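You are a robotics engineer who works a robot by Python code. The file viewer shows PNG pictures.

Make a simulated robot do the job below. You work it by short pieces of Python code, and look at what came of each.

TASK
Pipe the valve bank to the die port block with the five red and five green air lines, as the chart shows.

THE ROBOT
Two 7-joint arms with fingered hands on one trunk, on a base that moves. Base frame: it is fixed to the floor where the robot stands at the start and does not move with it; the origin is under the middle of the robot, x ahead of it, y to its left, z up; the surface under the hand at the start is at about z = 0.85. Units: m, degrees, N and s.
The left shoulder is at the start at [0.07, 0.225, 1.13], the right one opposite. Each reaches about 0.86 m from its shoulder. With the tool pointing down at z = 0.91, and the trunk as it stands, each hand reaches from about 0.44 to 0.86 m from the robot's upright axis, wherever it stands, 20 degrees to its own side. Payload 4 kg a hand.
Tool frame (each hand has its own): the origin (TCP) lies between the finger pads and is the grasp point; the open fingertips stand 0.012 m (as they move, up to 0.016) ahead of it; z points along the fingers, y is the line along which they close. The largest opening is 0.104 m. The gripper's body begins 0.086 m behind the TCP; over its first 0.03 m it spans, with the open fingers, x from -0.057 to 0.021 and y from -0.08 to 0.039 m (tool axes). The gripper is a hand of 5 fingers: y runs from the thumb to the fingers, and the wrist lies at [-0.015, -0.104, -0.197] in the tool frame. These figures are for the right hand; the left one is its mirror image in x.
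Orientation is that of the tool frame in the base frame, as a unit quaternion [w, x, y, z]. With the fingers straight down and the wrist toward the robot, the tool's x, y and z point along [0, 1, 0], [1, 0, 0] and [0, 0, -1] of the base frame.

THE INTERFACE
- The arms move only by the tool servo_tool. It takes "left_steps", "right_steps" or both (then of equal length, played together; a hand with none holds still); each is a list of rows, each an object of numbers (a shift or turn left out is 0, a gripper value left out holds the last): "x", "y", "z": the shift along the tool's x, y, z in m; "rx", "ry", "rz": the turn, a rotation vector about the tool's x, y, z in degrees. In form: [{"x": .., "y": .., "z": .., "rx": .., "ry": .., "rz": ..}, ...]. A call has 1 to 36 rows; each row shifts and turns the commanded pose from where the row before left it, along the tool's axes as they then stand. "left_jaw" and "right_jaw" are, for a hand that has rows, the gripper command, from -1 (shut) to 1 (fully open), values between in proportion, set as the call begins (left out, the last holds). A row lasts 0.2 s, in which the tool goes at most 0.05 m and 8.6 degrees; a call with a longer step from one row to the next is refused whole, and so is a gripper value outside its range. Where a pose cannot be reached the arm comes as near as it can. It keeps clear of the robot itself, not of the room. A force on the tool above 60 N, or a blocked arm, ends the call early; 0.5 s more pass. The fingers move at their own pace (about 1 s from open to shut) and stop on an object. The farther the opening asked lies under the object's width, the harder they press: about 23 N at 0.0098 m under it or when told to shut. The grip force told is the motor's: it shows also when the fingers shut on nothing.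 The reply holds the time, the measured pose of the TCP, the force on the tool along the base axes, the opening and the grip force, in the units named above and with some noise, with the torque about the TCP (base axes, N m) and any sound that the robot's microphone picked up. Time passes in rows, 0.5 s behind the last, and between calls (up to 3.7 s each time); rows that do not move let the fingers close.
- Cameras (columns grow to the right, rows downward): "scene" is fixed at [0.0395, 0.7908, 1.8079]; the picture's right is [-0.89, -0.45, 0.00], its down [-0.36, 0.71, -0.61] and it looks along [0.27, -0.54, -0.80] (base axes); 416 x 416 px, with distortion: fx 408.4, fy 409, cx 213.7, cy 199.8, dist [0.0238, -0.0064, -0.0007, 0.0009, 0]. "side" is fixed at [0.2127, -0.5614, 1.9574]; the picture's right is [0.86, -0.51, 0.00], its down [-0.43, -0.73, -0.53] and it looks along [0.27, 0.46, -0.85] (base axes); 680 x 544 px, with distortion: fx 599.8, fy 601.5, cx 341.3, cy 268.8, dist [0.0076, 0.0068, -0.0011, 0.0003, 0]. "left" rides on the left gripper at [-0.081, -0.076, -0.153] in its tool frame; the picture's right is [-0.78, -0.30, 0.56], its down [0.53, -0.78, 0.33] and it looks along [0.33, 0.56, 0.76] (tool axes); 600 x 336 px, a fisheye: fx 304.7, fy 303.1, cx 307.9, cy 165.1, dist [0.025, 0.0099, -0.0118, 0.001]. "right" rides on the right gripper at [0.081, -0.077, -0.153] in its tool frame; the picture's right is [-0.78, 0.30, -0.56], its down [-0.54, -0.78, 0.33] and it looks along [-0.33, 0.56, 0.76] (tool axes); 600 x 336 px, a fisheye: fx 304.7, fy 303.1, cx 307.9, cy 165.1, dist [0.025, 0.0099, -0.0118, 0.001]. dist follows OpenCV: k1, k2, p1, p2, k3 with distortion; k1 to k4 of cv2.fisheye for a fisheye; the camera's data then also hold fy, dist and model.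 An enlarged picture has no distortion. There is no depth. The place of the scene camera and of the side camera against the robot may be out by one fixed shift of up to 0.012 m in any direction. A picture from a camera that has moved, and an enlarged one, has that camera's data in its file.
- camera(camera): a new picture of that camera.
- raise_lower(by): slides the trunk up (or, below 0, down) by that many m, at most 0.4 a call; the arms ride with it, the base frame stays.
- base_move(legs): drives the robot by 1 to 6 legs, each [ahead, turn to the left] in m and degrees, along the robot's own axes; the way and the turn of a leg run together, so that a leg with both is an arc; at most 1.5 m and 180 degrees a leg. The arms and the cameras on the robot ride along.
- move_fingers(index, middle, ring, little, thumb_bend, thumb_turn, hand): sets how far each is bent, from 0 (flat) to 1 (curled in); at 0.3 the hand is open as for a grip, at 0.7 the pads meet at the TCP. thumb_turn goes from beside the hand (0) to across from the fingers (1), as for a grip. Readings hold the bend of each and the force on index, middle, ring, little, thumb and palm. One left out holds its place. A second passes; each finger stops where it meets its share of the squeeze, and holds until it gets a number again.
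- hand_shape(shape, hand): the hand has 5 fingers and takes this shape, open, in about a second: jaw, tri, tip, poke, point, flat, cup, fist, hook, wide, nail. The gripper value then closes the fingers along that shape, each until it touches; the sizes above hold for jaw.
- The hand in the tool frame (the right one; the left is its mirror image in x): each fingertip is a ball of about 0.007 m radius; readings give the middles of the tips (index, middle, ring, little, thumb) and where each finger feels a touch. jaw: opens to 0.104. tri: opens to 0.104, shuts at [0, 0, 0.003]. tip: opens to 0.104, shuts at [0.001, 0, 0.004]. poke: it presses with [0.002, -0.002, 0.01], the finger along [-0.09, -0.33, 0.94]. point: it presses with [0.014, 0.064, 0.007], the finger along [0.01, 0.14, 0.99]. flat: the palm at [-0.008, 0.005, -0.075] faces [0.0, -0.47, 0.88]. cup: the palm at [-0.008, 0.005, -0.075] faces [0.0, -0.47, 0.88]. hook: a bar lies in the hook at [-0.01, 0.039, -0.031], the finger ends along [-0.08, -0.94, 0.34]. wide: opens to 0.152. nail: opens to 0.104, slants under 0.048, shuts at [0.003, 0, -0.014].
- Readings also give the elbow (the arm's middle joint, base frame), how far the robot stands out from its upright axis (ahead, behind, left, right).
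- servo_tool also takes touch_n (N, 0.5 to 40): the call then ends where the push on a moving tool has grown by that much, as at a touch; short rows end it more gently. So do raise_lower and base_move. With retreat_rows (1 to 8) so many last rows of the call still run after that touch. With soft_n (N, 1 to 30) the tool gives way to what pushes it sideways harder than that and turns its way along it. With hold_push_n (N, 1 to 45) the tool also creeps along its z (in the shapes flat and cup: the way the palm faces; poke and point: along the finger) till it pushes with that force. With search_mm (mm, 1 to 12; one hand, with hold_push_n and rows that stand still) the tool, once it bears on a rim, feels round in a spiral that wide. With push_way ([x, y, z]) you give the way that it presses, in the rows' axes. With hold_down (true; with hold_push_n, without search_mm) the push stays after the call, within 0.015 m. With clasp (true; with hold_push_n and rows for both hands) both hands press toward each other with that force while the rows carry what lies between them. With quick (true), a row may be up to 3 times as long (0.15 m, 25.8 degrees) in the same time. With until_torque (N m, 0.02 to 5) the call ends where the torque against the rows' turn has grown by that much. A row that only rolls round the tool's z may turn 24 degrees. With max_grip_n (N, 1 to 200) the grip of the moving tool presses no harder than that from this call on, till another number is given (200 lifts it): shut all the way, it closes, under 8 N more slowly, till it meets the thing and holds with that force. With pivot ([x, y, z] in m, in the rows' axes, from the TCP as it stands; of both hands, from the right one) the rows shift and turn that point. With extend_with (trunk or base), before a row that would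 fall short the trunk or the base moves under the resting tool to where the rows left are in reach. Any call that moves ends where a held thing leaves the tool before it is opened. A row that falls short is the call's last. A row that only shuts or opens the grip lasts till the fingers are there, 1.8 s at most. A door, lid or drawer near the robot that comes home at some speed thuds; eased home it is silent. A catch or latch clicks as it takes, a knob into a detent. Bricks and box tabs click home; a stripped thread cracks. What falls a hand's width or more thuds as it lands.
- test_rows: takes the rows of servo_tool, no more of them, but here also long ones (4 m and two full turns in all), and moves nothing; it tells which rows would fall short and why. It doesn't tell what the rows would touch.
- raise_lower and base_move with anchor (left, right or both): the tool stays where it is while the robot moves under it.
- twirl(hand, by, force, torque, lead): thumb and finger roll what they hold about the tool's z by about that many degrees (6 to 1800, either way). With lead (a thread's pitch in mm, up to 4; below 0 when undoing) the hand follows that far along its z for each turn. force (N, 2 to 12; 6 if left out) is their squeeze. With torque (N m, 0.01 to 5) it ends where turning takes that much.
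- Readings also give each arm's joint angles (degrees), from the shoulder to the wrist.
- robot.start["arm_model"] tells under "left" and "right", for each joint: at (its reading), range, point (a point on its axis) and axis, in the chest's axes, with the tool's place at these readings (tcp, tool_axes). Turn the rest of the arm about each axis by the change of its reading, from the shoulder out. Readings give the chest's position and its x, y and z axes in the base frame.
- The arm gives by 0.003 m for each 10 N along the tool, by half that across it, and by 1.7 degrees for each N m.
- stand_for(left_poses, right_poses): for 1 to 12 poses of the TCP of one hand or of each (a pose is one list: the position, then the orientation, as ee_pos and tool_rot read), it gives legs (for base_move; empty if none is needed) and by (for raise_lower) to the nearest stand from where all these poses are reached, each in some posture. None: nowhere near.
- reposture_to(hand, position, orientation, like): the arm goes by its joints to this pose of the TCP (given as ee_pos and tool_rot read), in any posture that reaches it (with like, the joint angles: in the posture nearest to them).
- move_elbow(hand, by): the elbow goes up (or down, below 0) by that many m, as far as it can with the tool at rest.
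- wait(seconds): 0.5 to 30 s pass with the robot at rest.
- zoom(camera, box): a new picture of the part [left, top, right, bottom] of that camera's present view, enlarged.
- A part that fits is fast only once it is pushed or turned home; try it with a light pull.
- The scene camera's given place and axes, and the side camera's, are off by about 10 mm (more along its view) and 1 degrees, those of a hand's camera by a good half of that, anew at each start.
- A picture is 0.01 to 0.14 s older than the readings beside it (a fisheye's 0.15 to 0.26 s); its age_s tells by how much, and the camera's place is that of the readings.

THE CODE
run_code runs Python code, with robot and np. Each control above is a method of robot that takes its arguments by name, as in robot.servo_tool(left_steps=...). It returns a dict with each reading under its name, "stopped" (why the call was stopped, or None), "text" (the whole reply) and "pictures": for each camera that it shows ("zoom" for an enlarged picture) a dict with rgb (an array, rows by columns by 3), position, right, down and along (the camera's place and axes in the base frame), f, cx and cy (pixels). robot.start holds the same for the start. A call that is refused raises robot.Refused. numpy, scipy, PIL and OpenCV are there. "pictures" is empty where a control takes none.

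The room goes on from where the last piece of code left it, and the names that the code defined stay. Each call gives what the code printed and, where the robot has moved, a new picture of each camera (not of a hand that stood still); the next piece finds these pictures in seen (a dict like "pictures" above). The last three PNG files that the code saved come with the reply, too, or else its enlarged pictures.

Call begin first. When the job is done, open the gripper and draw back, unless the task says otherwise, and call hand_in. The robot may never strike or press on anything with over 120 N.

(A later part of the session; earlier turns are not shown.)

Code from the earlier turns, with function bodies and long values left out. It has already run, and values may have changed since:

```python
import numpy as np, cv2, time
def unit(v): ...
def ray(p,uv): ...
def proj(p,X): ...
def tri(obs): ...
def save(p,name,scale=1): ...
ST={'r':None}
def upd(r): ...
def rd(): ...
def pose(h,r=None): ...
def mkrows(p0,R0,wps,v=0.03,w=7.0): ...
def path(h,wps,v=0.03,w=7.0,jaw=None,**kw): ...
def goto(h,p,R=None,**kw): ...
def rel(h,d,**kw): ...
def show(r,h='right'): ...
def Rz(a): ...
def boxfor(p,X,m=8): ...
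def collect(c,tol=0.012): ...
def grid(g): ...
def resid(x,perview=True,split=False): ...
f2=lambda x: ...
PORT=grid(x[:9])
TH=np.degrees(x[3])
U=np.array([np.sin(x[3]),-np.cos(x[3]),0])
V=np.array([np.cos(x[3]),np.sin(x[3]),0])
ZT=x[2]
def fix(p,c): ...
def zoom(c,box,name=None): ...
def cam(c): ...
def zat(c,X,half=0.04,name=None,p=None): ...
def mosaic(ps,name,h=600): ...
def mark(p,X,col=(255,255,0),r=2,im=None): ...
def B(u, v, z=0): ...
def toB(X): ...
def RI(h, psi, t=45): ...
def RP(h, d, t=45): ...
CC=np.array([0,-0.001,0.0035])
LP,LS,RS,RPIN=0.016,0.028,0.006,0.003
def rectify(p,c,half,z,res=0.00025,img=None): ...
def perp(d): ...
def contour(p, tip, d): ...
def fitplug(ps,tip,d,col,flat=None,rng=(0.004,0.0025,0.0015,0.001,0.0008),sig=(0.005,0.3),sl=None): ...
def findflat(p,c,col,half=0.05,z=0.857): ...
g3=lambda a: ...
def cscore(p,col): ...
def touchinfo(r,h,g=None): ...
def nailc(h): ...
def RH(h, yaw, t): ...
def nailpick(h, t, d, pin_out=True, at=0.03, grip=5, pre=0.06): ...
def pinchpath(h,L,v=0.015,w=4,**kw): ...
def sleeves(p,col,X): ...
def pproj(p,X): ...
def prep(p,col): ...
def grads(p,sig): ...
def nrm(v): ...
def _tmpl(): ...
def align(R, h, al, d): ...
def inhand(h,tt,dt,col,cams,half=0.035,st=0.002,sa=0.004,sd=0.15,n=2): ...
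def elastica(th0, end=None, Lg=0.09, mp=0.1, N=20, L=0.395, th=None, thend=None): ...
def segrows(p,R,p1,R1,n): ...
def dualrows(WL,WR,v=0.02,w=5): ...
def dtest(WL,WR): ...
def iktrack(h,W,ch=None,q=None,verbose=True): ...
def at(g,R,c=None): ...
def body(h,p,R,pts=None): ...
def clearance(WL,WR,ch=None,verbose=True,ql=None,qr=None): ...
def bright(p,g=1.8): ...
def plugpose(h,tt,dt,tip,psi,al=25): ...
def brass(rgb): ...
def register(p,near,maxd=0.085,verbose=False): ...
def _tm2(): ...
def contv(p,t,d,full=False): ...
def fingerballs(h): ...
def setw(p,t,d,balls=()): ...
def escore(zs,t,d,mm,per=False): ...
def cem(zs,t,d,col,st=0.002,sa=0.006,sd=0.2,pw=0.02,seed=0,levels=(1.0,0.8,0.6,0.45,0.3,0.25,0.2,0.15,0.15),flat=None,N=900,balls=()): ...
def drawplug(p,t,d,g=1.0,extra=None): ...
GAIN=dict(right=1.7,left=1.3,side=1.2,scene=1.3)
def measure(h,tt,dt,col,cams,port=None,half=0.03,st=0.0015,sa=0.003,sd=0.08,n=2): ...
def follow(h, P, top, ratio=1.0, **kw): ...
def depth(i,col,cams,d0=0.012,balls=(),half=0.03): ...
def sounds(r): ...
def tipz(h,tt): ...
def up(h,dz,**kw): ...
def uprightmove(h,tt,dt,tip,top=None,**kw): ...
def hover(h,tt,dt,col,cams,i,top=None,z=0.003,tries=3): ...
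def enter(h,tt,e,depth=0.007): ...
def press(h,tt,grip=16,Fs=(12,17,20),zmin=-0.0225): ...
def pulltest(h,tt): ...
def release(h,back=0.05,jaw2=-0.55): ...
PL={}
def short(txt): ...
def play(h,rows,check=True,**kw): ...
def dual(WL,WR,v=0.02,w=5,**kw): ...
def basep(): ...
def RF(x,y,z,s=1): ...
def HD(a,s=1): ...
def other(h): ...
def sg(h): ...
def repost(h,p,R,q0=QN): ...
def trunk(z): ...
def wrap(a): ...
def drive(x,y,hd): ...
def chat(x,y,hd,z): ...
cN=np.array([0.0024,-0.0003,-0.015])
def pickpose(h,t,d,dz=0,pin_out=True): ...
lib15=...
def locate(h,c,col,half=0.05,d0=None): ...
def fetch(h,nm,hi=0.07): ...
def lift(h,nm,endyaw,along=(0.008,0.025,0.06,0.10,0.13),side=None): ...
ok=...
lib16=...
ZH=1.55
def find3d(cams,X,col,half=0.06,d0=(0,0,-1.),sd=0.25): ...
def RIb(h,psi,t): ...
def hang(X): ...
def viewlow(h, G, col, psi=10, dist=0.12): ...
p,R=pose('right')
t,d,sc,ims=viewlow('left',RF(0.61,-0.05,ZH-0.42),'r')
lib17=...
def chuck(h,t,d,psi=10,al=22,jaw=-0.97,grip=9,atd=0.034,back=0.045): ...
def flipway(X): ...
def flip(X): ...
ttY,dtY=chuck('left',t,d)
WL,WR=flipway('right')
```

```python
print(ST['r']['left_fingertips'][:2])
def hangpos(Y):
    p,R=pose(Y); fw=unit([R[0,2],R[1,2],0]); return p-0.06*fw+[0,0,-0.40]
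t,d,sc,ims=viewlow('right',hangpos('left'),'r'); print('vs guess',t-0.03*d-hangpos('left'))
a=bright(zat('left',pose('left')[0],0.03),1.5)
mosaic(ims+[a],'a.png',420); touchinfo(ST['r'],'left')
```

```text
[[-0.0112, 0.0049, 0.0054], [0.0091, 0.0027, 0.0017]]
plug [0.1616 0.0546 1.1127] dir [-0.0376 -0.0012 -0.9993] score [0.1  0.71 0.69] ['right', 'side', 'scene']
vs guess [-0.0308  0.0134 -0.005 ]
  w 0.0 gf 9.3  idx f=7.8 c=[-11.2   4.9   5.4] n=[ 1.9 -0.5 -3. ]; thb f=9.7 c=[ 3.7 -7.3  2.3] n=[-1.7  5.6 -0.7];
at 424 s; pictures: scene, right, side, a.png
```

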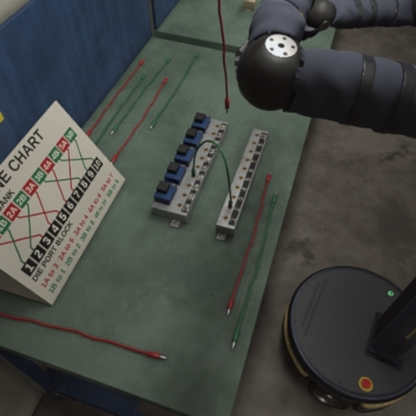

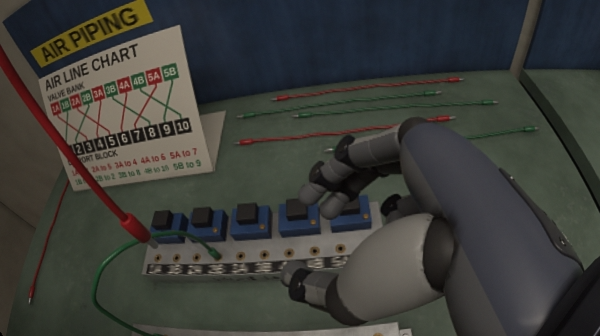

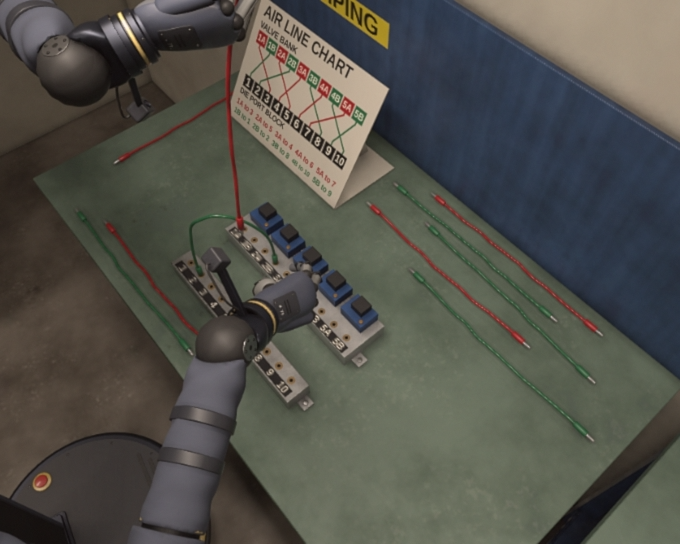

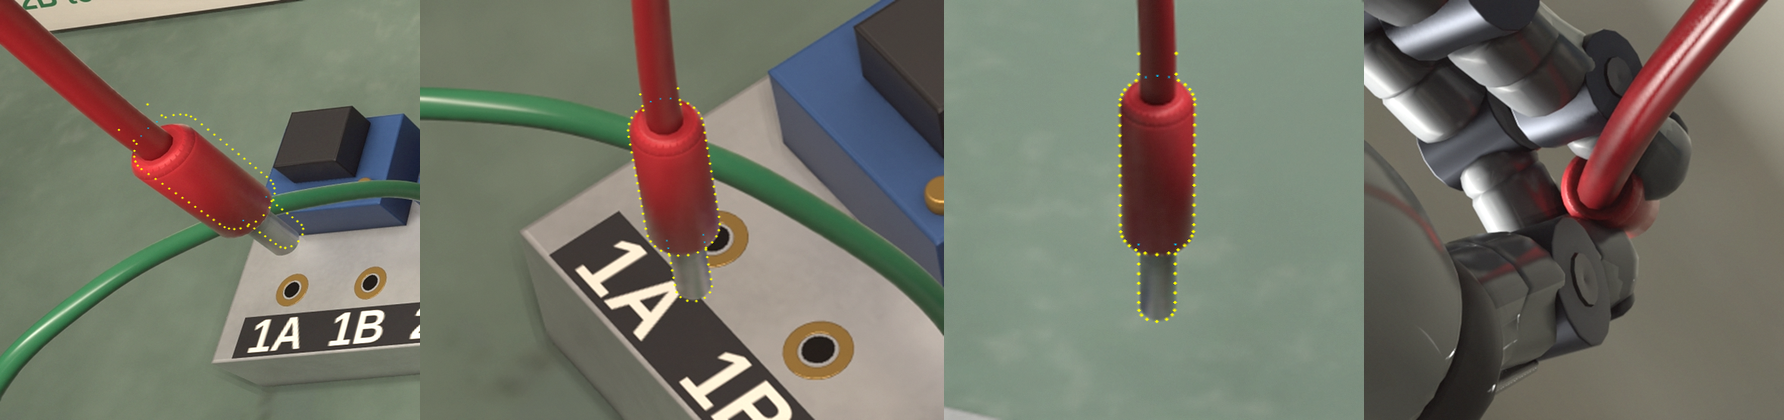

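```python
def camshift(z,t,d,col,rng=0.006):
    # shift of the plug (square to the view) that best fits this one camera
    prep(z,col); setw(z,t,d); w=unit(t-0.025*d-z['position']); a,b=perp(w); best=np.zeros(3)
    for r_,n,mm in((rng,25,0.7),(0.001,11,0.25)):
        g=np.linspace(-r_,r_,n); S=(g[:,None,None]*a+g[None,:,None]*b).reshape(-1,3)+best
        s=escore([z],t+S,np.tile(d,(len(S),1)),mm); best=S[s.argmax()]
    return best,float(escore([z],t+best,d,0.2,True)[0,0])
for k in range(3):
    rd(); p=cam('right'); z=zat('right',t-0.024*d,0.035,p=p); s_,sc=camshift(z,t,d,'r'); zz=zat('scene',t-0.024*d,0.035); s2,sc2=camshift(zz,t,d,'r')
    z=register(zat('right',PORT[15],0.06,p=p),PORT[15]); print(np.round(s_*1000,1),sc,np.round(s2*1000,1),'reg',np.round(z['reg']*1000,1),pose('right')[0])
```

```text
[-1.7  0.2 -0.5] 0.6393254652988907 [0. 0. 0.] reg [2.2 0.  0. ] [ 0.3862 -0.0875  1.1471]
[-1.7  0.2 -0.5] 0.6321106136404312 [-0.1 -0.1  0.1] reg [2.2 0.  0. ] [ 0.3862 -0.0875  1.1471]
[-1.7  0.2 -0.5] 0.6349127300470903 [-0.1 -0.1  0.1] reg [2.2 0.  0. ] [ 0.3862 -0.0875  1.1471]
at 426 s; pictures: scene, side, 807_zoom.png, 809_zoom.png, 810_zoom.png
```

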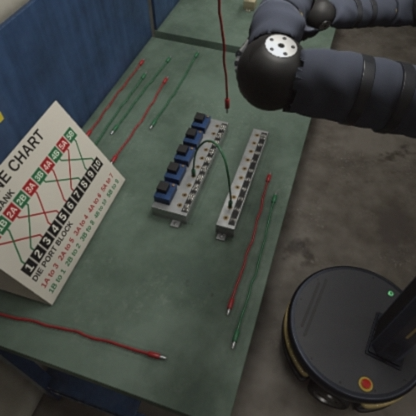

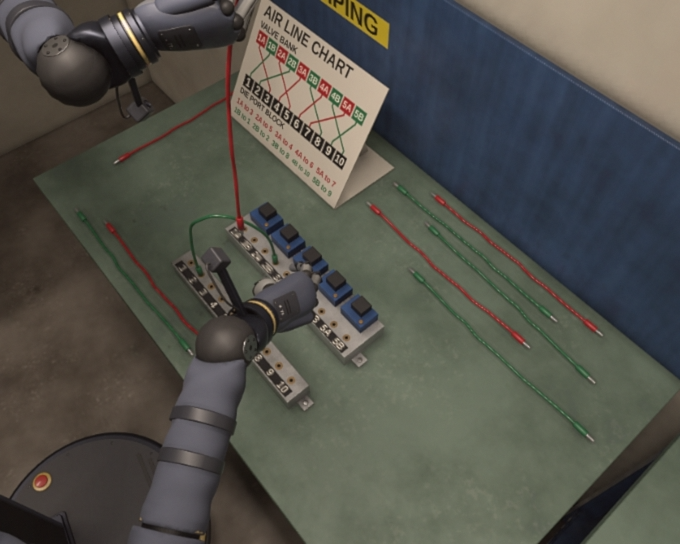

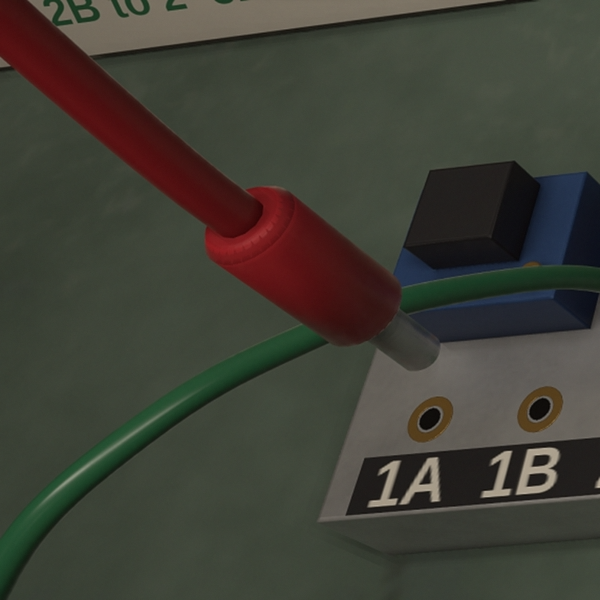

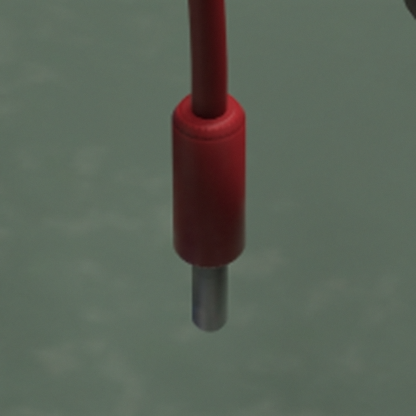

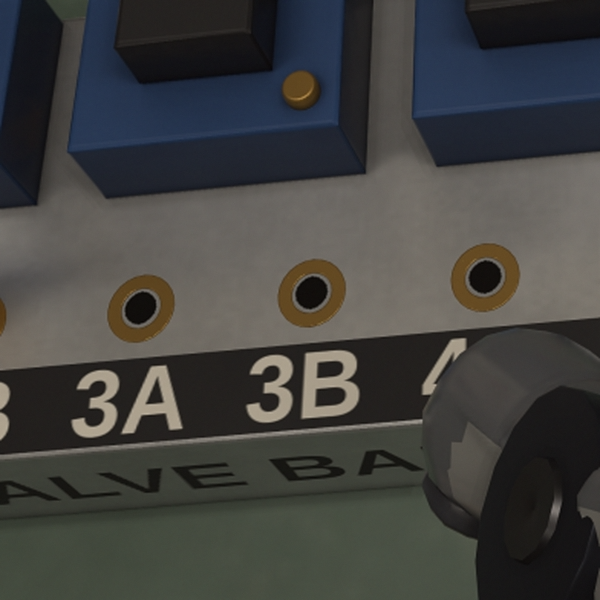

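```python
lib18=r'''
def camshift(z,t,d,col,rng=0.006,balls=()):
    prep(z,col); setw(z,t,d,balls); w=unit(t-0.025*d-z['position']); a,b=perp(w); best=np.zeros(3)
    for r_,n,mm in((rng,25,0.7),(0.001,11,0.25)):
        g=np.linspace(-r_,r_,n); S=(g[:,None,None]*a+g[None,:,None]*b).reshape(-1,3)+best
        s=escore([z],t+S,np.tile(d,(len(S),1)),mm); best=S[s.argmax()]
    return best,float(escore([z],t+best,d,0.2,True)[0,0])
def chuck(h,t,d,col,psi=10,al=20,jaw=-0.97,grip=6.5,atd=0.034,back=0.045):
    R,dt=align(RIb(h,psi,al),h,al,d); c=CC+[-0.0007*sg(h),0,0]; g=t-atd*d; pt=g-R@c
    fw=unit(R[:,2]-(R[:,2]@d)*d)
    r=path(h,[(pt-back*fw,R)],v=0.025,jaw=-0.35); r=path(h,[(pt,R)],v=0.012); r=upd(robot.wait(seconds=1))
    z=zat(h,t-0.024*d,0.035); s_,sc=camshift(z,t,d,col,balls=fingerballs(h)); im=drawplug(z,t+s_,d,GAIN[h])
    w=unit(t-0.025*d-z['position']); s2=s_-w*(s_@d)/(w@d)
    e=pt+(s2 if sc>0.3 else 0)-pose(h)[0]; print('own-camera shift',np.round(s2*1000,1),round(sc,2),'move',np.round(e*1000,1))
    assert sc>0.25,'plug not seen between the fingers'
    if np.linalg.norm(e)>0.0006: r=goto(h,pose(h)[0]+e,R); r=rd()
    r=upd(robot.servo_tool(**{h+'_steps':[{}]*10,h+'_jaw':jaw},max_grip_n=grip)); r=rd(); touchinfo(r,h)
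    ff=r[h+'_finger forces']; assert ff[4]>2.5 and ff[0]+ff[1]>2.5,'no grip'
    save(im,'chuck.png',0.6)
    dt=unit([-0.29*sg(h),0,0.957]); return CC+[0.001*sg(h),0,0]+atd*dt,dt
def tovalve(X,tt,dt,i,psi=35,chest_z=1.33,top=None):
    # carry the lower plug from the hanging place to 25 mm over port i; the other hand keeps the hose upright
    Y=other(X); s=sg(X); P=plugpose(X,tt,dt,PORT[i]+[0,0,0.025],psi,17); p0,Rx=pose(X); py,Ry_=pose(Y); off=py-p0-[0,0,0.015]
    a=P[0]+0.06*s*U-0.02*V; a[2]=p0[2]; b=P[0]+0.05*s*U-0.015*V+[0,0,0.04]
    def go(W):
        WY=[(w[0]+off,Ry_) for w in W]; return dual(*((WY,W) if X=='right' else (W,WY)),v=0.015,w=4,touch_n=None) if 0 else dual(*((WY,W) if X=='right' else (W,WY)),v=0.015,w=4)
    go([(a,P[1])])
    dz=chest_z-ST['r']['chest position'][2]
    if dz<-0.005: trunk(chest_z)
    go([(b,P[1]),P]); rd(); r=rd(); touchinfo(r,X); touchinfo(r,Y); show(r,X)
'''
open('lib18.py','w').write(lib18); exec(lib18)
ttX,dtX=chuck('right',t,d,'r')
tovalve('right',ttX,dtX,14,chest_z=1.32)
ttX,dtX,sc,ims=measure('right',ttX,dtX,'r',['right','scene'],PORT[14],st=0.002,sd=0.12,n=3); mosaic(ims,'a.png',500)
```

```text
own-camera shift [ 4.  -1.7 -0.1] 0.39 move [ 3.9 -2.3  2.1]
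  w 0.002 gf 4.9  idx f=4.3 c=[8.6 9.1 5.5] n=[-2.5 -3.9 -1.9]; mid f=1.2 c=[-9.3  5.8  2.8] n=[ 5.2 -2.5  5.6]; thb f=4.9 c=[ -0.8 -10.9   2.6] n=[2.2 5.7 1.8];
  w 0.0021 gf 4.1  idx f=4.9 c=[9.1 7.9 4.5] n=[-3.7 -3.1 -0.4]; mid f=0.6 c=[-8.6  5.   3.1] n=[ 5.2 -1.7  3. ]; thb f=5.2 c=[  0.3 -12.3   2.9] n=[2.1 6.1 0.5];
  w 0.0 gf 9.6  idx f=7.3 c=[-10.6   3.9   5.4] n=[ 1.3 -0.3 -2.3]; thb f=10.1 c=[ 3.7 -7.3  2.3] n=[-0.9  5.2 -0.3];
None pos [0.4542, 0.0661, 0.9522] q [-0.079, 0.837, 0.528, 0.124] F [-1.7, 1.0, 0.3] w 0.0021 gf 4.1 J [55.6, 0.2, -67.9, 64.9, 13.9, -73.8, 92.6] elb [0.1472, -0.2068, 1.1393]
  reg right none
  reg scene 2 [-0.06  0.07  0.  ]
inhand tip [-5.  -0.7 37.4] alpha -12.3 beta 0.8 [0.54 0.43]
  tip-port u,v,z mm [-4.29  2.14 24.69] tilt u,v deg [-3.3  3.2]
at 442 s; pictures: scene, right, left, side, chuck.png, a.png
```

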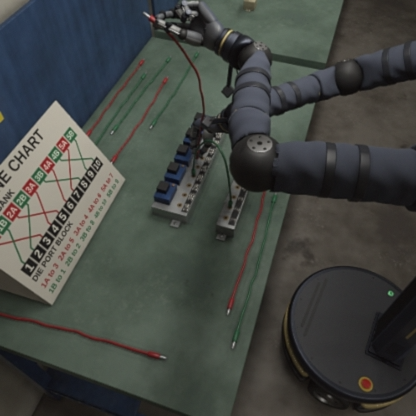

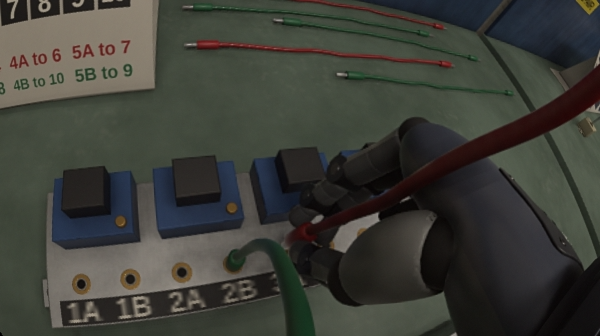

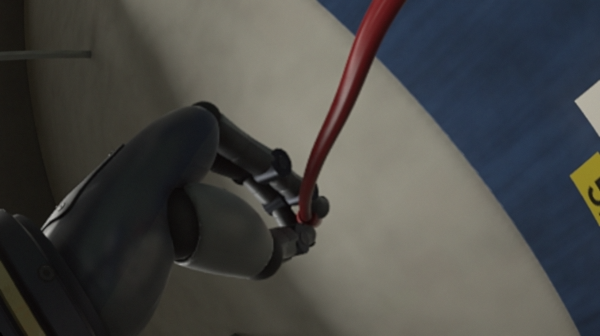

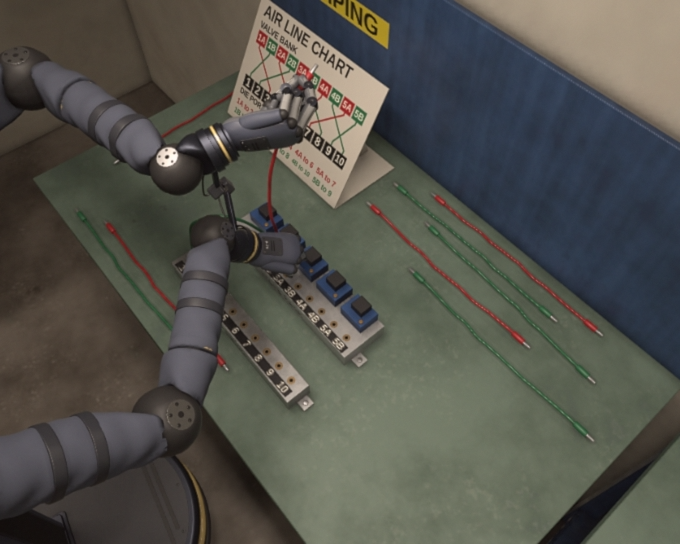

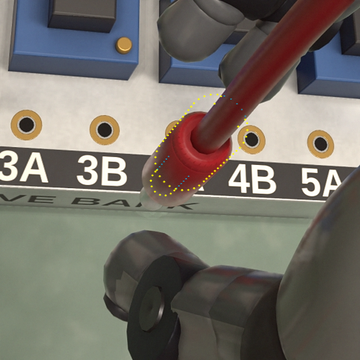

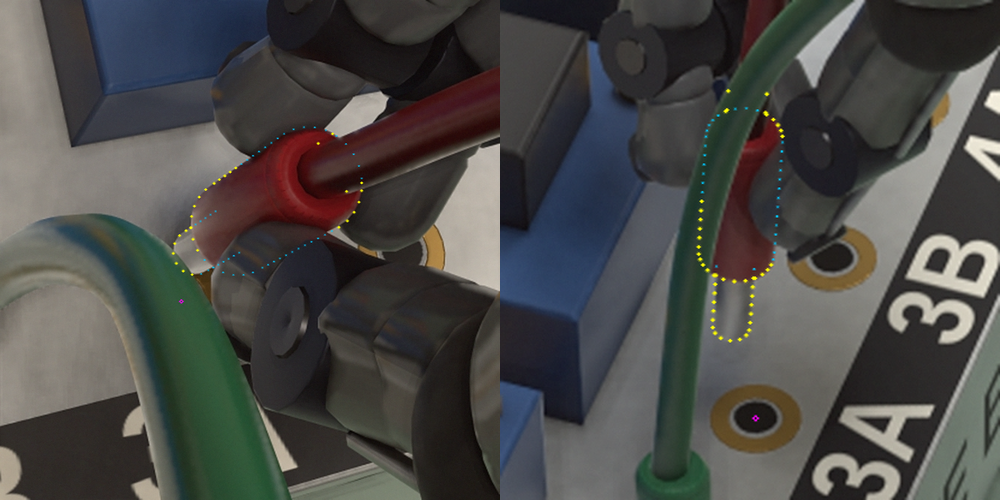

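```python
lib19=r'''
FILLED={13:'g',1:'g'} if 'FILLED' not in globals() else FILLED
def ringfind(p,P,bm):
    res=0.0002; n=101; a=(np.arange(n)-50)*res; rr=np.hypot(*np.meshgrid(a,a))
    T=(((rr>0.0048)&(rr<0.008))*1.0-((rr>0.008)&(rr<0.0098))*1.0-((rr>0.0025)&(rr<0.0046))*1.0).astype(np.float32); T=cv2.GaussianBlur(T,(0,0),1); full=T[T>0].sum()
    C,X=rectify(p,P,0.0161,ZT,res,bm); m=cv2.matchTemplate(C,T,cv2.TM_CCORR)/full
    if m.max()<0.42: return None
    w=np.maximum(m-m.max()*0.93,0); yy,xx=np.mgrid[:m.shape[0],:m.shape[1]]; y=(w*yy).sum()/w.sum()+50; x=(w*xx).sum()/w.sum()+50
    return X[0,0]+x*res*U-y*res*V,float(m.max())
def regshift(c,p,near,extra=()):
    H,W=p['rgb'].shape[:2]; uv=proj(p,PORT); row=int(np.argmin(np.linalg.norm(PORT-near,axis=1)))//10
    I=[i for i in range(20) if i not in FILLED and i//10==row and np.linalg.norm(PORT[i]-near)<0.16 and 8<uv[i,0]<W-8 and 8<uv[i,1]<H-8]
    zs=list(extra)
    if I: zs.append(zoom(c,boxfor(p,PORT[I],18)))
    A=np.eye(3)/0.0012**2; b=np.zeros(3); used=[]
    for z in zs:
        bm=brass(z['rgb']); h_,w_=bm.shape
        for i in I:
            u,v=proj(z,PORT[i])
            if i in used or not(0<u<w_ and 0<v<h_): continue
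            f=ringfind(z,PORT[i],bm)
            if f is None: continue
            Q,q=f; w=unit(Q-z['position']); M=np.eye(3)-np.outer(w,w); s=0.00012+0.002*np.linalg.norm(PORT[i]-near)+0.0012*max(0,0.75-q)
            A+=M/s**2; b+=M@(PORT[i]-Q)/s**2; used.append(i)
    return np.linalg.solve(A,b),used
def shots(cams,X,port,half=0.03):
    zs=[]
    for c in cams:
        p=cam(c); u,v=proj(p,X); H,W=p['rgb'].shape[:2]
        if not(3<u<W-3 and 3<v<H-3): print('  out of view',c); continue
        z=zat(c,X,half*(1.25 if c in('side','scene') else 1),p=p)
        if port is not None and c in('left','right'):
            s,used=regshift(c,p,port,[z]); z['position']=z['position']+s; z['reg']=s; z['used']=used; print('  reg',c,used,np.round(s*1000,1))
        zs.append(z)
    return zs
def measure(h,tt,dt,col,cams,port=None,half=0.03,st=0.0015,sa=0.003,sd=0.08,n=2):
    p,R=pose(h); t=p+R@tt; d=R@dt; zs=shots(cams,t-0.016*d,port,half); bl=fingerballs(h)
    t,d,sc=max([cem(zs,t,d,col,st=st,sa=sa,sd=sd,seed=k,balls=bl) for k in range(n)],key=lambda r:r[2].sum())
    tt,dt=R.T@(t-p),R.T@d
    print('inhand tip',np.round(tt*1000,1),'alpha %.1f beta %.1f'%(np.degrees(np.arctan2(dt[0],dt[2])),np.degrees(np.arcsin(dt[1]))),sc)
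    if port is not None: print('  tip-port u,v,z mm',np.round((toB(t)-toB(port))*1000,2),'tilt u,v deg',np.round(np.degrees([d@U,d@V]),1))
    return tt,dt,sc,[drawplug(z,t,d,GAIN[z['cam']],port) for z in zs]
def depth(i,col,cams,d0=0.016,balls=(),half=0.03):
    P=PORT[i]; zs=shots(cams,P+[0,0,0.014],P,half); d=np.array([0,0,-1.])
    t,d,sc=cem(zs,P+d0*d,d,col,st=0.0005,sa=0.003,sd=0.04,balls=list(balls))
    print('port',i,'tip-port mm',np.round((toB(t)-toB(P))*1000,2),'tilt',np.round(np.degrees([d@U,d@V]),1),sc)
    return ZT-t[2],[drawplug(z,t,d,GAIN[z['cam']]) for z in zs]
'''
open('lib19.py','w').write(lib19); exec(lib19)
ttX,dtX,e,sc,ims=hover('right',ttX,dtX,'r',['right','scene'],14,top=np.array([0,0,0.0])); mosaic(ims,'a.png',500); touchinfo(ST['r'],'right')
```

```text
reg right [10, 11, 12] [ 1.1 -1.4 -0.1]
inhand tip [-5.3 -0.5 38.9] alpha -11.7 beta -0.9 [0.34 0.52]
  tip-port u,v,z mm [ 0.6  -0.02  1.54] tilt u,v deg [-1.2 -1. ]
  w 0.0007 gf 4.6  idx f=4.8 c=[9.  8.3 4.4] n=[-2.9 -3.8  0.1]; mid f=1.0 c=[-9.   4.8  3.1] n=[ 5.2 -3.1  4.5]; thb f=5.0 c=[  0.  -11.8   3. ] n=[1.7 5.6 1.3];
at 444 s; pictures: scene, right, left, side, a.png
```

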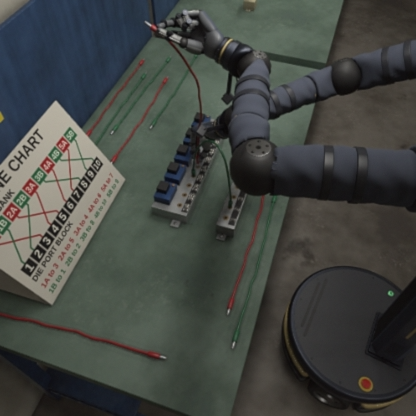

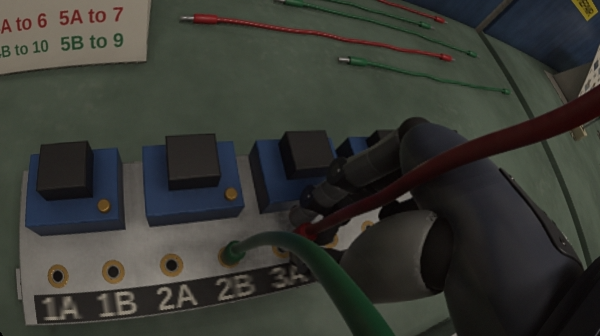

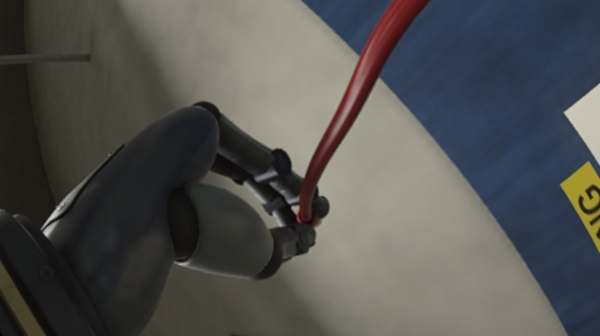

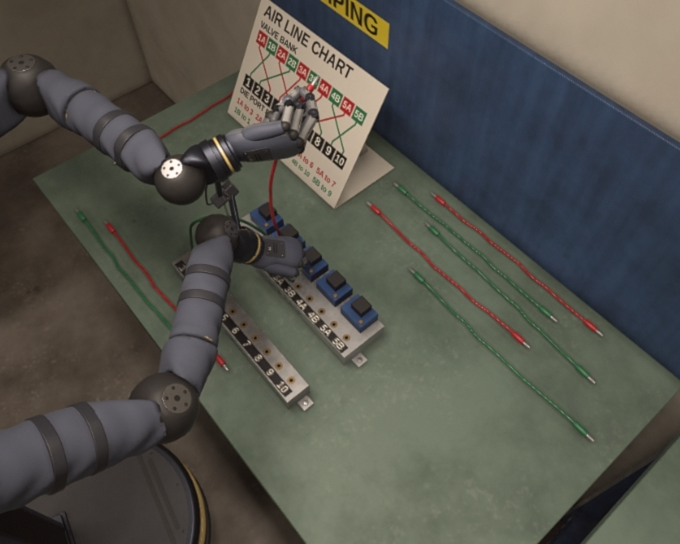

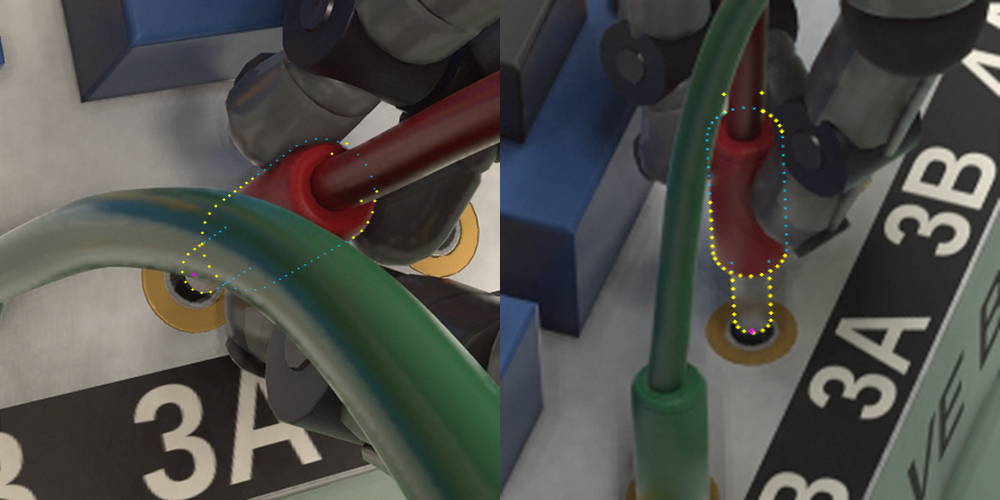

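```python
r=rel('left',[0,0,-0.012])
ok=enter('right',ttX,e)
A=[bright(zat('scene',PORT[14]+[0,0,0.012],0.03),1.4)]
if ok:
    ok=press('right',ttX,grip=15); print(ok); touchinfo(ST['r'],'right')
    A.append(bright(zat('scene',PORT[14]+[0,0,0.012],0.03),1.4))
mosaic(A,'b.png',420)
```

```text
enter: tip z -3.3 [-0.8, 0.0, 2.0]
  w 0.0006 gf 4.4  idx f=4.5 c=[9.  8.3 4.4] n=[-3.1 -3.2  0.1]; mid f=1.1 c=[-9.   4.8  3.1] n=[ 5.3 -3.1  6.1]; thb f=5.2 c=[ -0.2 -11.2   3.4] n=[1.9 5.3 1.1];
at 448 s; pictures: scene, right, left, side, b.png
```

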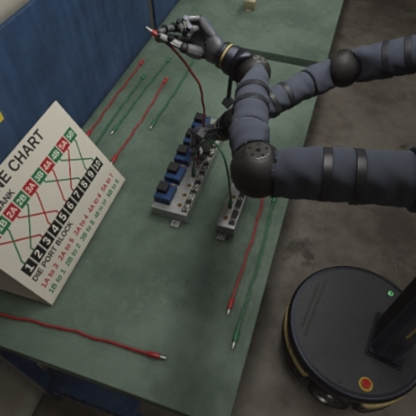

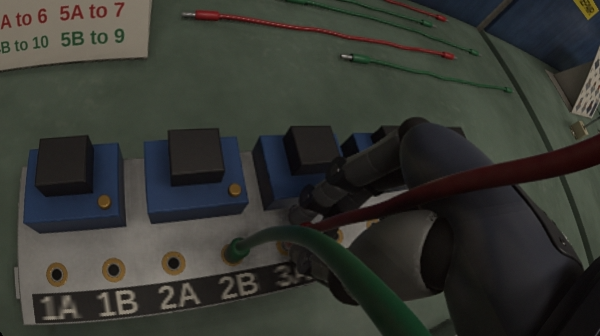

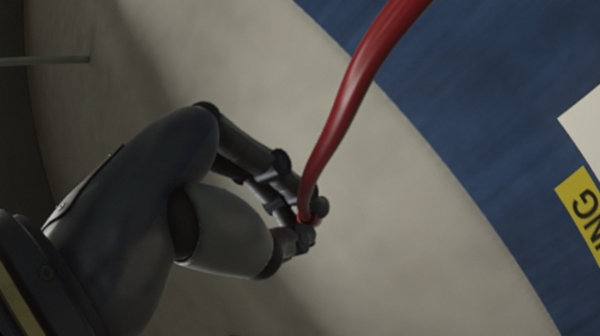

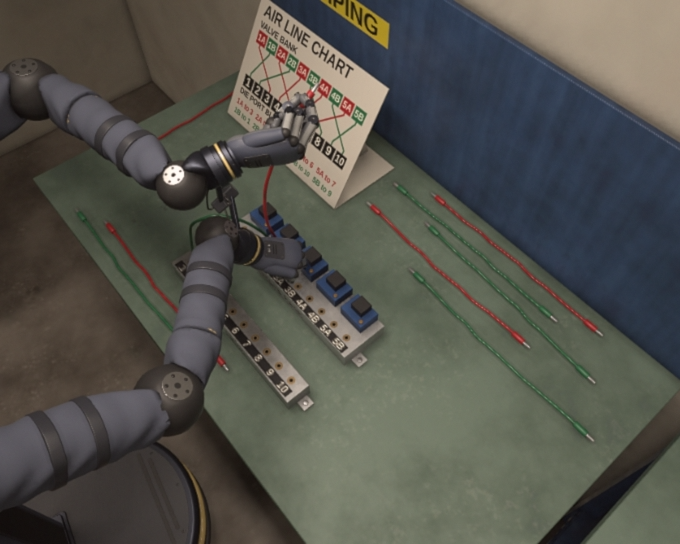

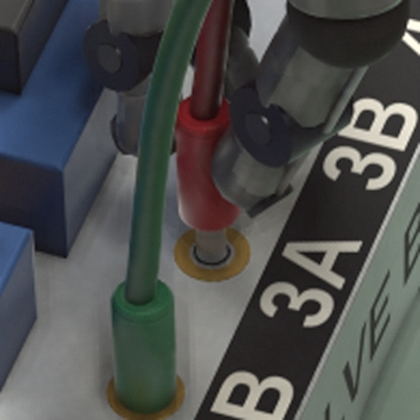

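```python
r=up('right',-0.006,v=0.001,touch_n=4,rest=1); print(tipz('right',ttX),r['right_ft_force'])
A=[bright(zat('scene',PORT[14]+[0,0,0.012],0.03),1.4)]
if tipz('right',ttX)<-0.005:
    ok=press('right',ttX,grip=15); print(ok); touchinfo(ST['r'],'right')
    A.append(bright(zat('scene',PORT[14]+[0,0,0.012],0.03),1.4))
mosaic(A,'b.png',420)
```

```text
-0.009043532090114326 [-1.2, -0.2, 3.8]
  w 0.0013 gf 14.9  idx f=9.7 c=[10.4  8.2  5.1] n=[-2.9 -0.9 -1.9]; thb f=14.3 c=[-0.6 -7.3  2.1] n=[-0.2  4.3  0.1];
 push 12 tip z -11.2 [-3.4, 1.4, 9.9] None [] [10.1, 0.0, 0.0, 0.1, 15.8, 0.0]
 push 17 tip z -13.1 [-4.6, 1.8, 14.2] None [] [11.2, 0.1, 0.0, 0.1, 16.8, 0.1]
 push 20 tip z -17.2 [-5.5, 0.5, 16.2] None [] [11.8, 11.2, 0.0, 0.1, 17.6, 0.0]
False
  w 0.0021 gf 15.4  idx f=11.8 c=[10.2  7.   4.7] n=[-3.6 -1.5 -1.6]; mid f=11.2 c=[-10.3  -0.2  -0.2] n=[5.2 0.5 2.2]; thb f=17.6 c=[-0.6 -7.3  2.1] n=[-0.3  5.6  0.7];
at 454 s; pictures: scene, right, left, side, b.png
```

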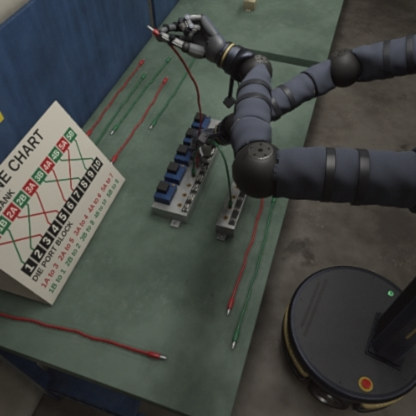

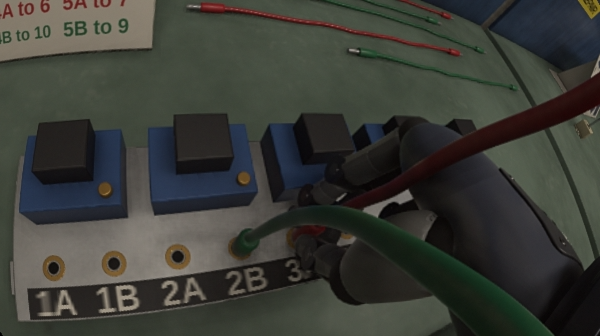

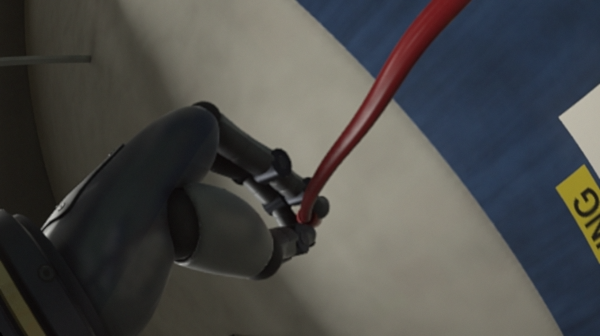

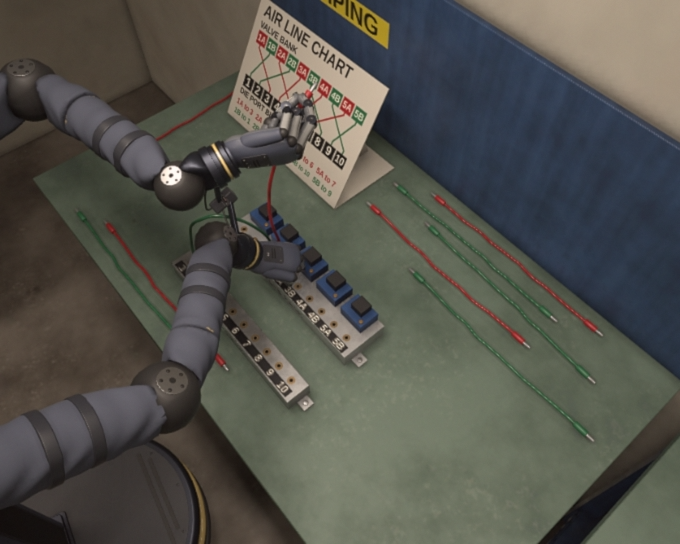

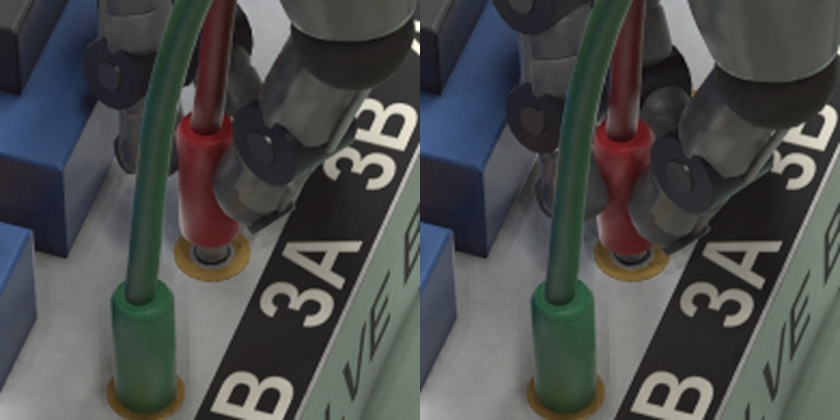

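```python
lib20=r'''
def nulllat(h,n=3,tol=1.3):
    for k in range(n):
        r=upd(robot.servo_tool(**{h+'_steps':[{}]*3})); F=np.array(r.get(h+'_mean force',r[h+'_ft_force'])); F[2]=0
        if np.linalg.norm(F)<tol: break
        m=F*0.00045; m*=min(1,0.002/np.linalg.norm(m)); p,R=pose(h); play(h,mkrows(p,R,[(p+m,R)]))
    return F
def press(h,tt,grip=15,Fs=(11,15,18,21),zmin=-0.0225):
    r=upd(robot.servo_tool(**{h+'_steps':[{}]*4,h+'_jaw':-1},max_grip_n=grip)); touchinfo(r,h)
    for F in Fs:
        L=nulllat(h)
        if sounds(ST['r']): return True
        p,R=pose(h); r=upd(robot.servo_tool(**{h+'_steps':[{}]*4},hold_push_n=F,push_way=(R.T@[0,0,-1.]).tolist()))
        print(' push',F,'lat',np.round(L[:2],1),'tip z %.1f'%(tipz(h,tt)*1000),r[h+'_ft_force'],r['stopped'],sounds(r),r[h+'_finger forces'])
        if sounds(r): return True
        if tipz(h,tt)<zmin or r['stopped']: break
    return False
def unload(h):
    for k in range(5):
        F=ST['r'][h+'_ft_force'][2]
        if F<2: break
        up(h,min(0.007,max(0.0015,F*0.00038)),rest=2)
def regrip(h,i,col,cams,height=0.021):
    # open a little, put the finger centre on the port axis, `height` above the sleeve's front
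    unload(h); r=upd(robot.servo_tool(**{h+'_steps':[{}]*4,h+'_jaw':-0.8})); touchinfo(r,h)
    up(h,0.008,rest=1); rd()
    dp,ims=depth(i,col,cams,d0=0.011,balls=fingerballs(h))
    s,used=regshift(h,cam(h),PORT[i]); p,R=pose(h); g=PORT[i]+[0,0,LP-dp+height]
    tgt=g-R@(CC+[0,-0.0005,0])-s; path(h,[(tgt,R)],v=0.003); rd()
    if np.linalg.norm(pose(h)[0]-tgt)>0.001: path(h,[(tgt,R)]); rd()
    p,R=pose(h); return R.T@(PORT[i]-[0,0,dp]-p),ims
'''
open('lib20.py','w').write(lib20); exec(lib20)
SND=[]
_upd=upd
def upd(r):
    ST['r']=r
    for s_ in [l for l in r['text'].split('\n') if l.startswith('heard')]: SND.append((r['time_s'],s_))
    return r
tt2,ims=regrip('right',14,'r',['right','scene']); touchinfo(ST['r'],'right')
ok=press('right',tt2); print(ok,SND); touchinfo(ST['r'],'right')
mosaic(ims+[bright(zat('scene',PORT[14]+[0,0,0.012],0.03),1.4)],'b.png',420)
```

```text
w 0.0096 gf 0.1 
  reg right [10, 11, 12] [-0.5 -1.3 -0.2]
port 14 tip-port mm [  0.94   1.02 -11.74] tilt [1.8 2. ] [0.23 0.39]
  w 0.0111 gf 0.1  thb f=0.5 c=[  0.2 -12.4   3.5] n=[ 0.3  7.1 -0.5];
  w 0.0039 gf 10.5  idx f=4.4 c=[8.4 6.4 4.1] n=[-3.8 -3.6 -1.4]; mid f=7.7 c=[-8.1  8.2  4.1] n=[ 4.8 -3.1  4.6]; thb f=9.1 c=[  0.  -11.9   3.1] n=[-0.2  6.1  0.3];
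 push 11 lat [-0.5 -1.1] tip z -12.9 [-0.2, -1.6, 10.1] None [] [6.3, 12.4, 0.0, 0.0, 15.5, 0.0]
 push 15 lat [-0.5 -1. ] tip z -14.8 [-1.1, -2.0, 13.3] None [] [8.7, 14.9, 0.0, 0.1, 16.5, 0.0]
True [(470.5, 'heard: snap')]
  w 0.0031 gf 14.8  idx f=7.0 c=[8.3 4.3 3.7] n=[-3.5 -1.3 -0.7]; mid f=13.5 c=[-6.   7.8  5.3] n=[ 3.3 -3.7  2.8]; thb f=15.4 c=[ -1.5 -10.9   2.3] n=[ 1.9  5.6 -0.7];
at 471 s; pictures: scene, right, side, b.png
```

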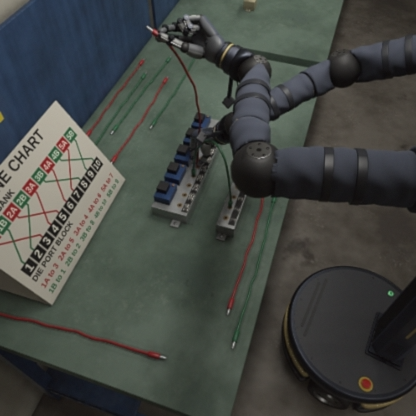

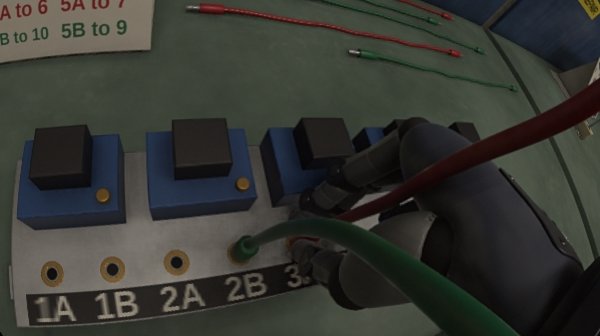

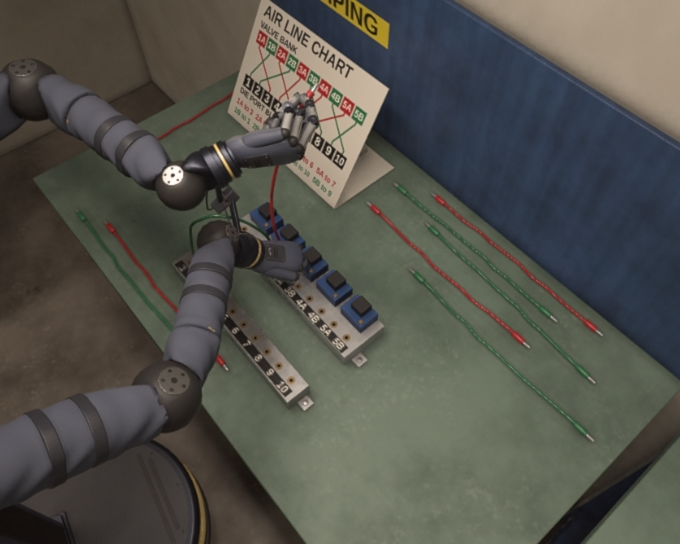

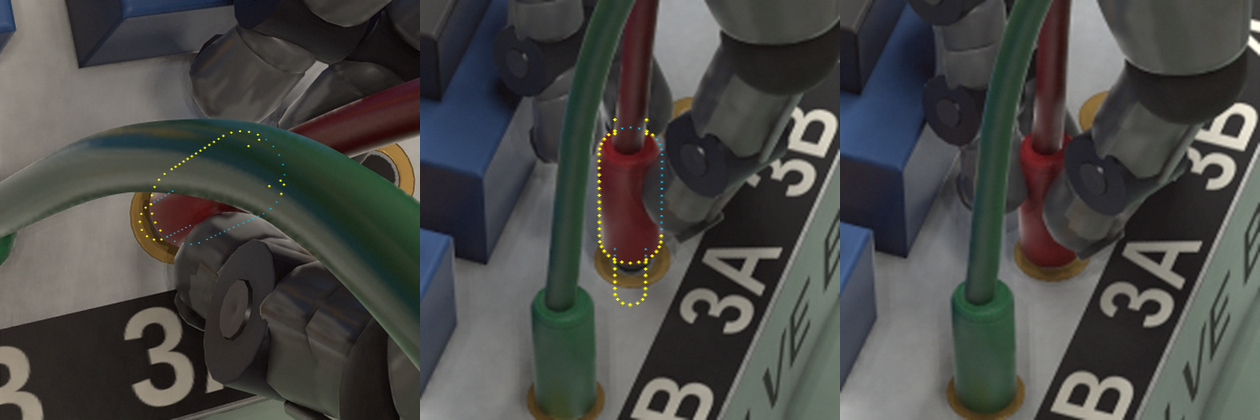

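```python
pulltest('right',tt2); release('right'); FILLED[14]='r'
r=rel('right',0.04*U-0.01*V+[0,0,0.02]); rd(); rd()
dp,ims=depth(14,'r',['right','scene']); mosaic(ims,'a.png',400)
for cand in [(0.29,-0.02,0.96,5,50),(0.29,-0.02,0.96,20,50),(0.29,-0.02,0.96,10,40)]:
    iktrack('right',[(B(*cand[:3]),RI('right',*cand[3:]))])
def arcway(Y,iv,ip,tt,dt,psi):
    s=-sg(Y); uv=toB(PORT[iv])[0]; up_=toB(PORT[ip])[0]; um=(uv+up_)/2; H=lambda a: TH+s*a
    W=[at(B(uv-s*0.06,0.17,1.275),RH(Y,H(50),85)),at(B(uv-s*0.10,0.06,1.21),RH(Y,H(80),52)),at(B(um-s*0.05,-0.04,1.14),RH(Y,H(105),15)),at(B(up_-s*0.01,-0.07,1.04),RH(Y,H(90+psi*0.8),-10))]
    P=plugpose(Y,tt,dt,PORT[ip]+[0,0,0.025],psi,15)
    return W+[(P[0]-0.045*V+[0,0,0.012],P[1]),P]
W=arcway('left',14,3,ttY,dtY,50); iktrack('left',W); print([round(np.linalg.norm(w[0]-PORT[14]-[0,0,0.028]),3) for w in W],np.linalg.norm(pose('left')[0]-PORT[14]-[0,0,0.028]))
```

```text
pull: Fz -5.2 tip z -14.5 []
  w 0.012 gf 0.1 
  w 0.0234 gf 0.0 
  w 0.0234 gf 0.0 
  reg right [11, 12, 15, 16] [-0.5 -1.  -0.6]
port 14 tip-port mm [  0.1    0.65 -15.02] tilt [-0.4  0.7] [0.56 0.46]
   r [ 62  53 -98 101  35  -6  96] e 0.00 elb [ 0.06 -0.48  1.22] wr [ 0.23 -0.26  1.08]
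   r [ 37  52 -69 109  14 -27 110] e 0.00 elb [ 0.   -0.47  1.15] wr [ 0.19 -0.23  1.08]
   r [ 53  53 -84 107  31 -27  93] e 0.00 elb [ 0.04 -0.47  1.19] wr [ 0.22 -0.23  1.1 ]
   l [ 83  17 -82  92  -4 -97  -2] e 0.00 elb [0.19 0.31 1.28] wr [0.29 0.01 1.31]
   l [ 103   17 -101   98   50 -115   52] e 0.00 elb [0.18 0.3  1.39] wr [0.26 0.01 1.35]
   l [  95   23  -92  115   65 -115  105] e 0.00 elb [0.18 0.34 1.35] wr [0.19 0.03 1.34]
   l [  77   24  -94  123   47 -115  146] e 0.00 elb [0.17 0.34 1.25] wr [0.14 0.03 1.24]
   l [  68   23 -102  115   30 -108  161] e 0.00 elb [0.16 0.34 1.2 ] wr [0.14 0.03 1.14]
   l [  69   23 -101  107   30 -101  156] e 0.00 elb [0.16 0.34 1.2 ] wr [0.19 0.04 1.13]
[np.float64(0.363), np.float64(0.318), np.float64(0.293), np.float64(0.245), np.float64(0.19), np.float64(0.145)] 0.38855026046768704
at 486 s; pictures: scene, right, side, a.png
```

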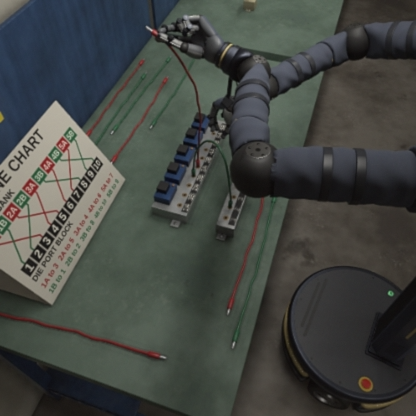

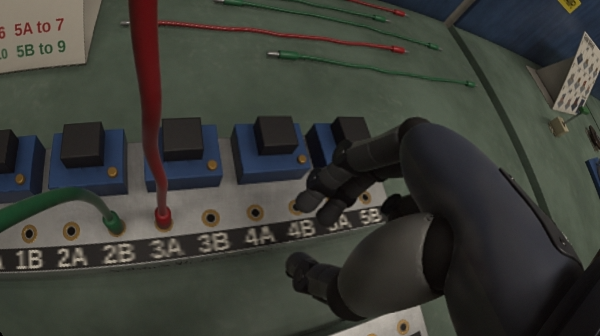

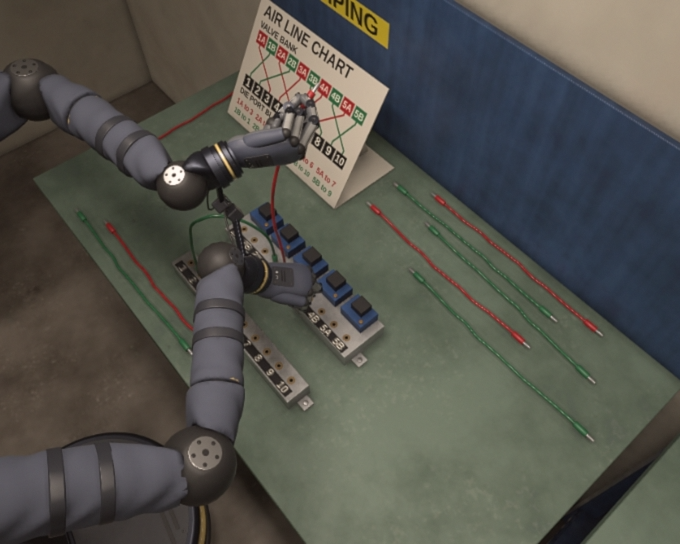

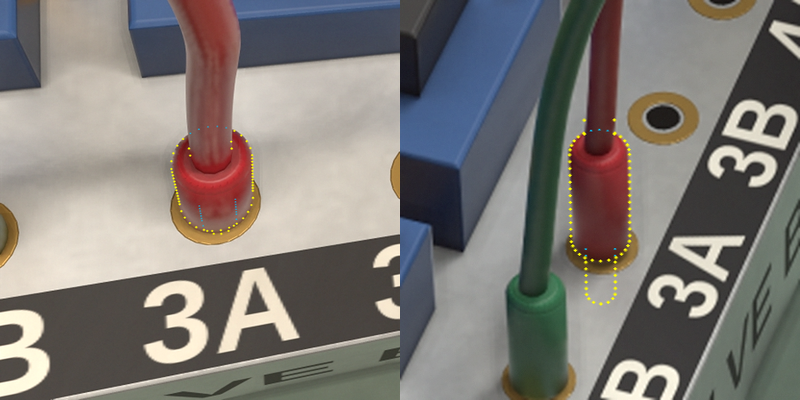

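```python
S=cam('scene'); A=[]
for i in (13,14,1):
    z=zat('scene',PORT[i]+[0,0,0.012],0.022,p=S); prep(z,FILLED[i]); d=np.array([0,0,-1.]); setw(z,PORT[i]+0.016*d,d)
    ds=np.arange(0.011,0.0185,0.0002); s=escore([z],PORT[i]+ds[:,None]*d,np.tile(d,(len(ds),1)),0.2); print(i,ds[s.argmax()],s.max())
    A.append(mark(z,[PORT[i]],im=bright(z,1.5)))
mosaic(A,'a.png',500)
```

```text
13 0.016400000000000012 0.47155822164136774
14 0.014600000000000009 0.5012239310696075
1 0.016400000000000012 0.36078456147949417
at 486 s; pictures: a.png
```

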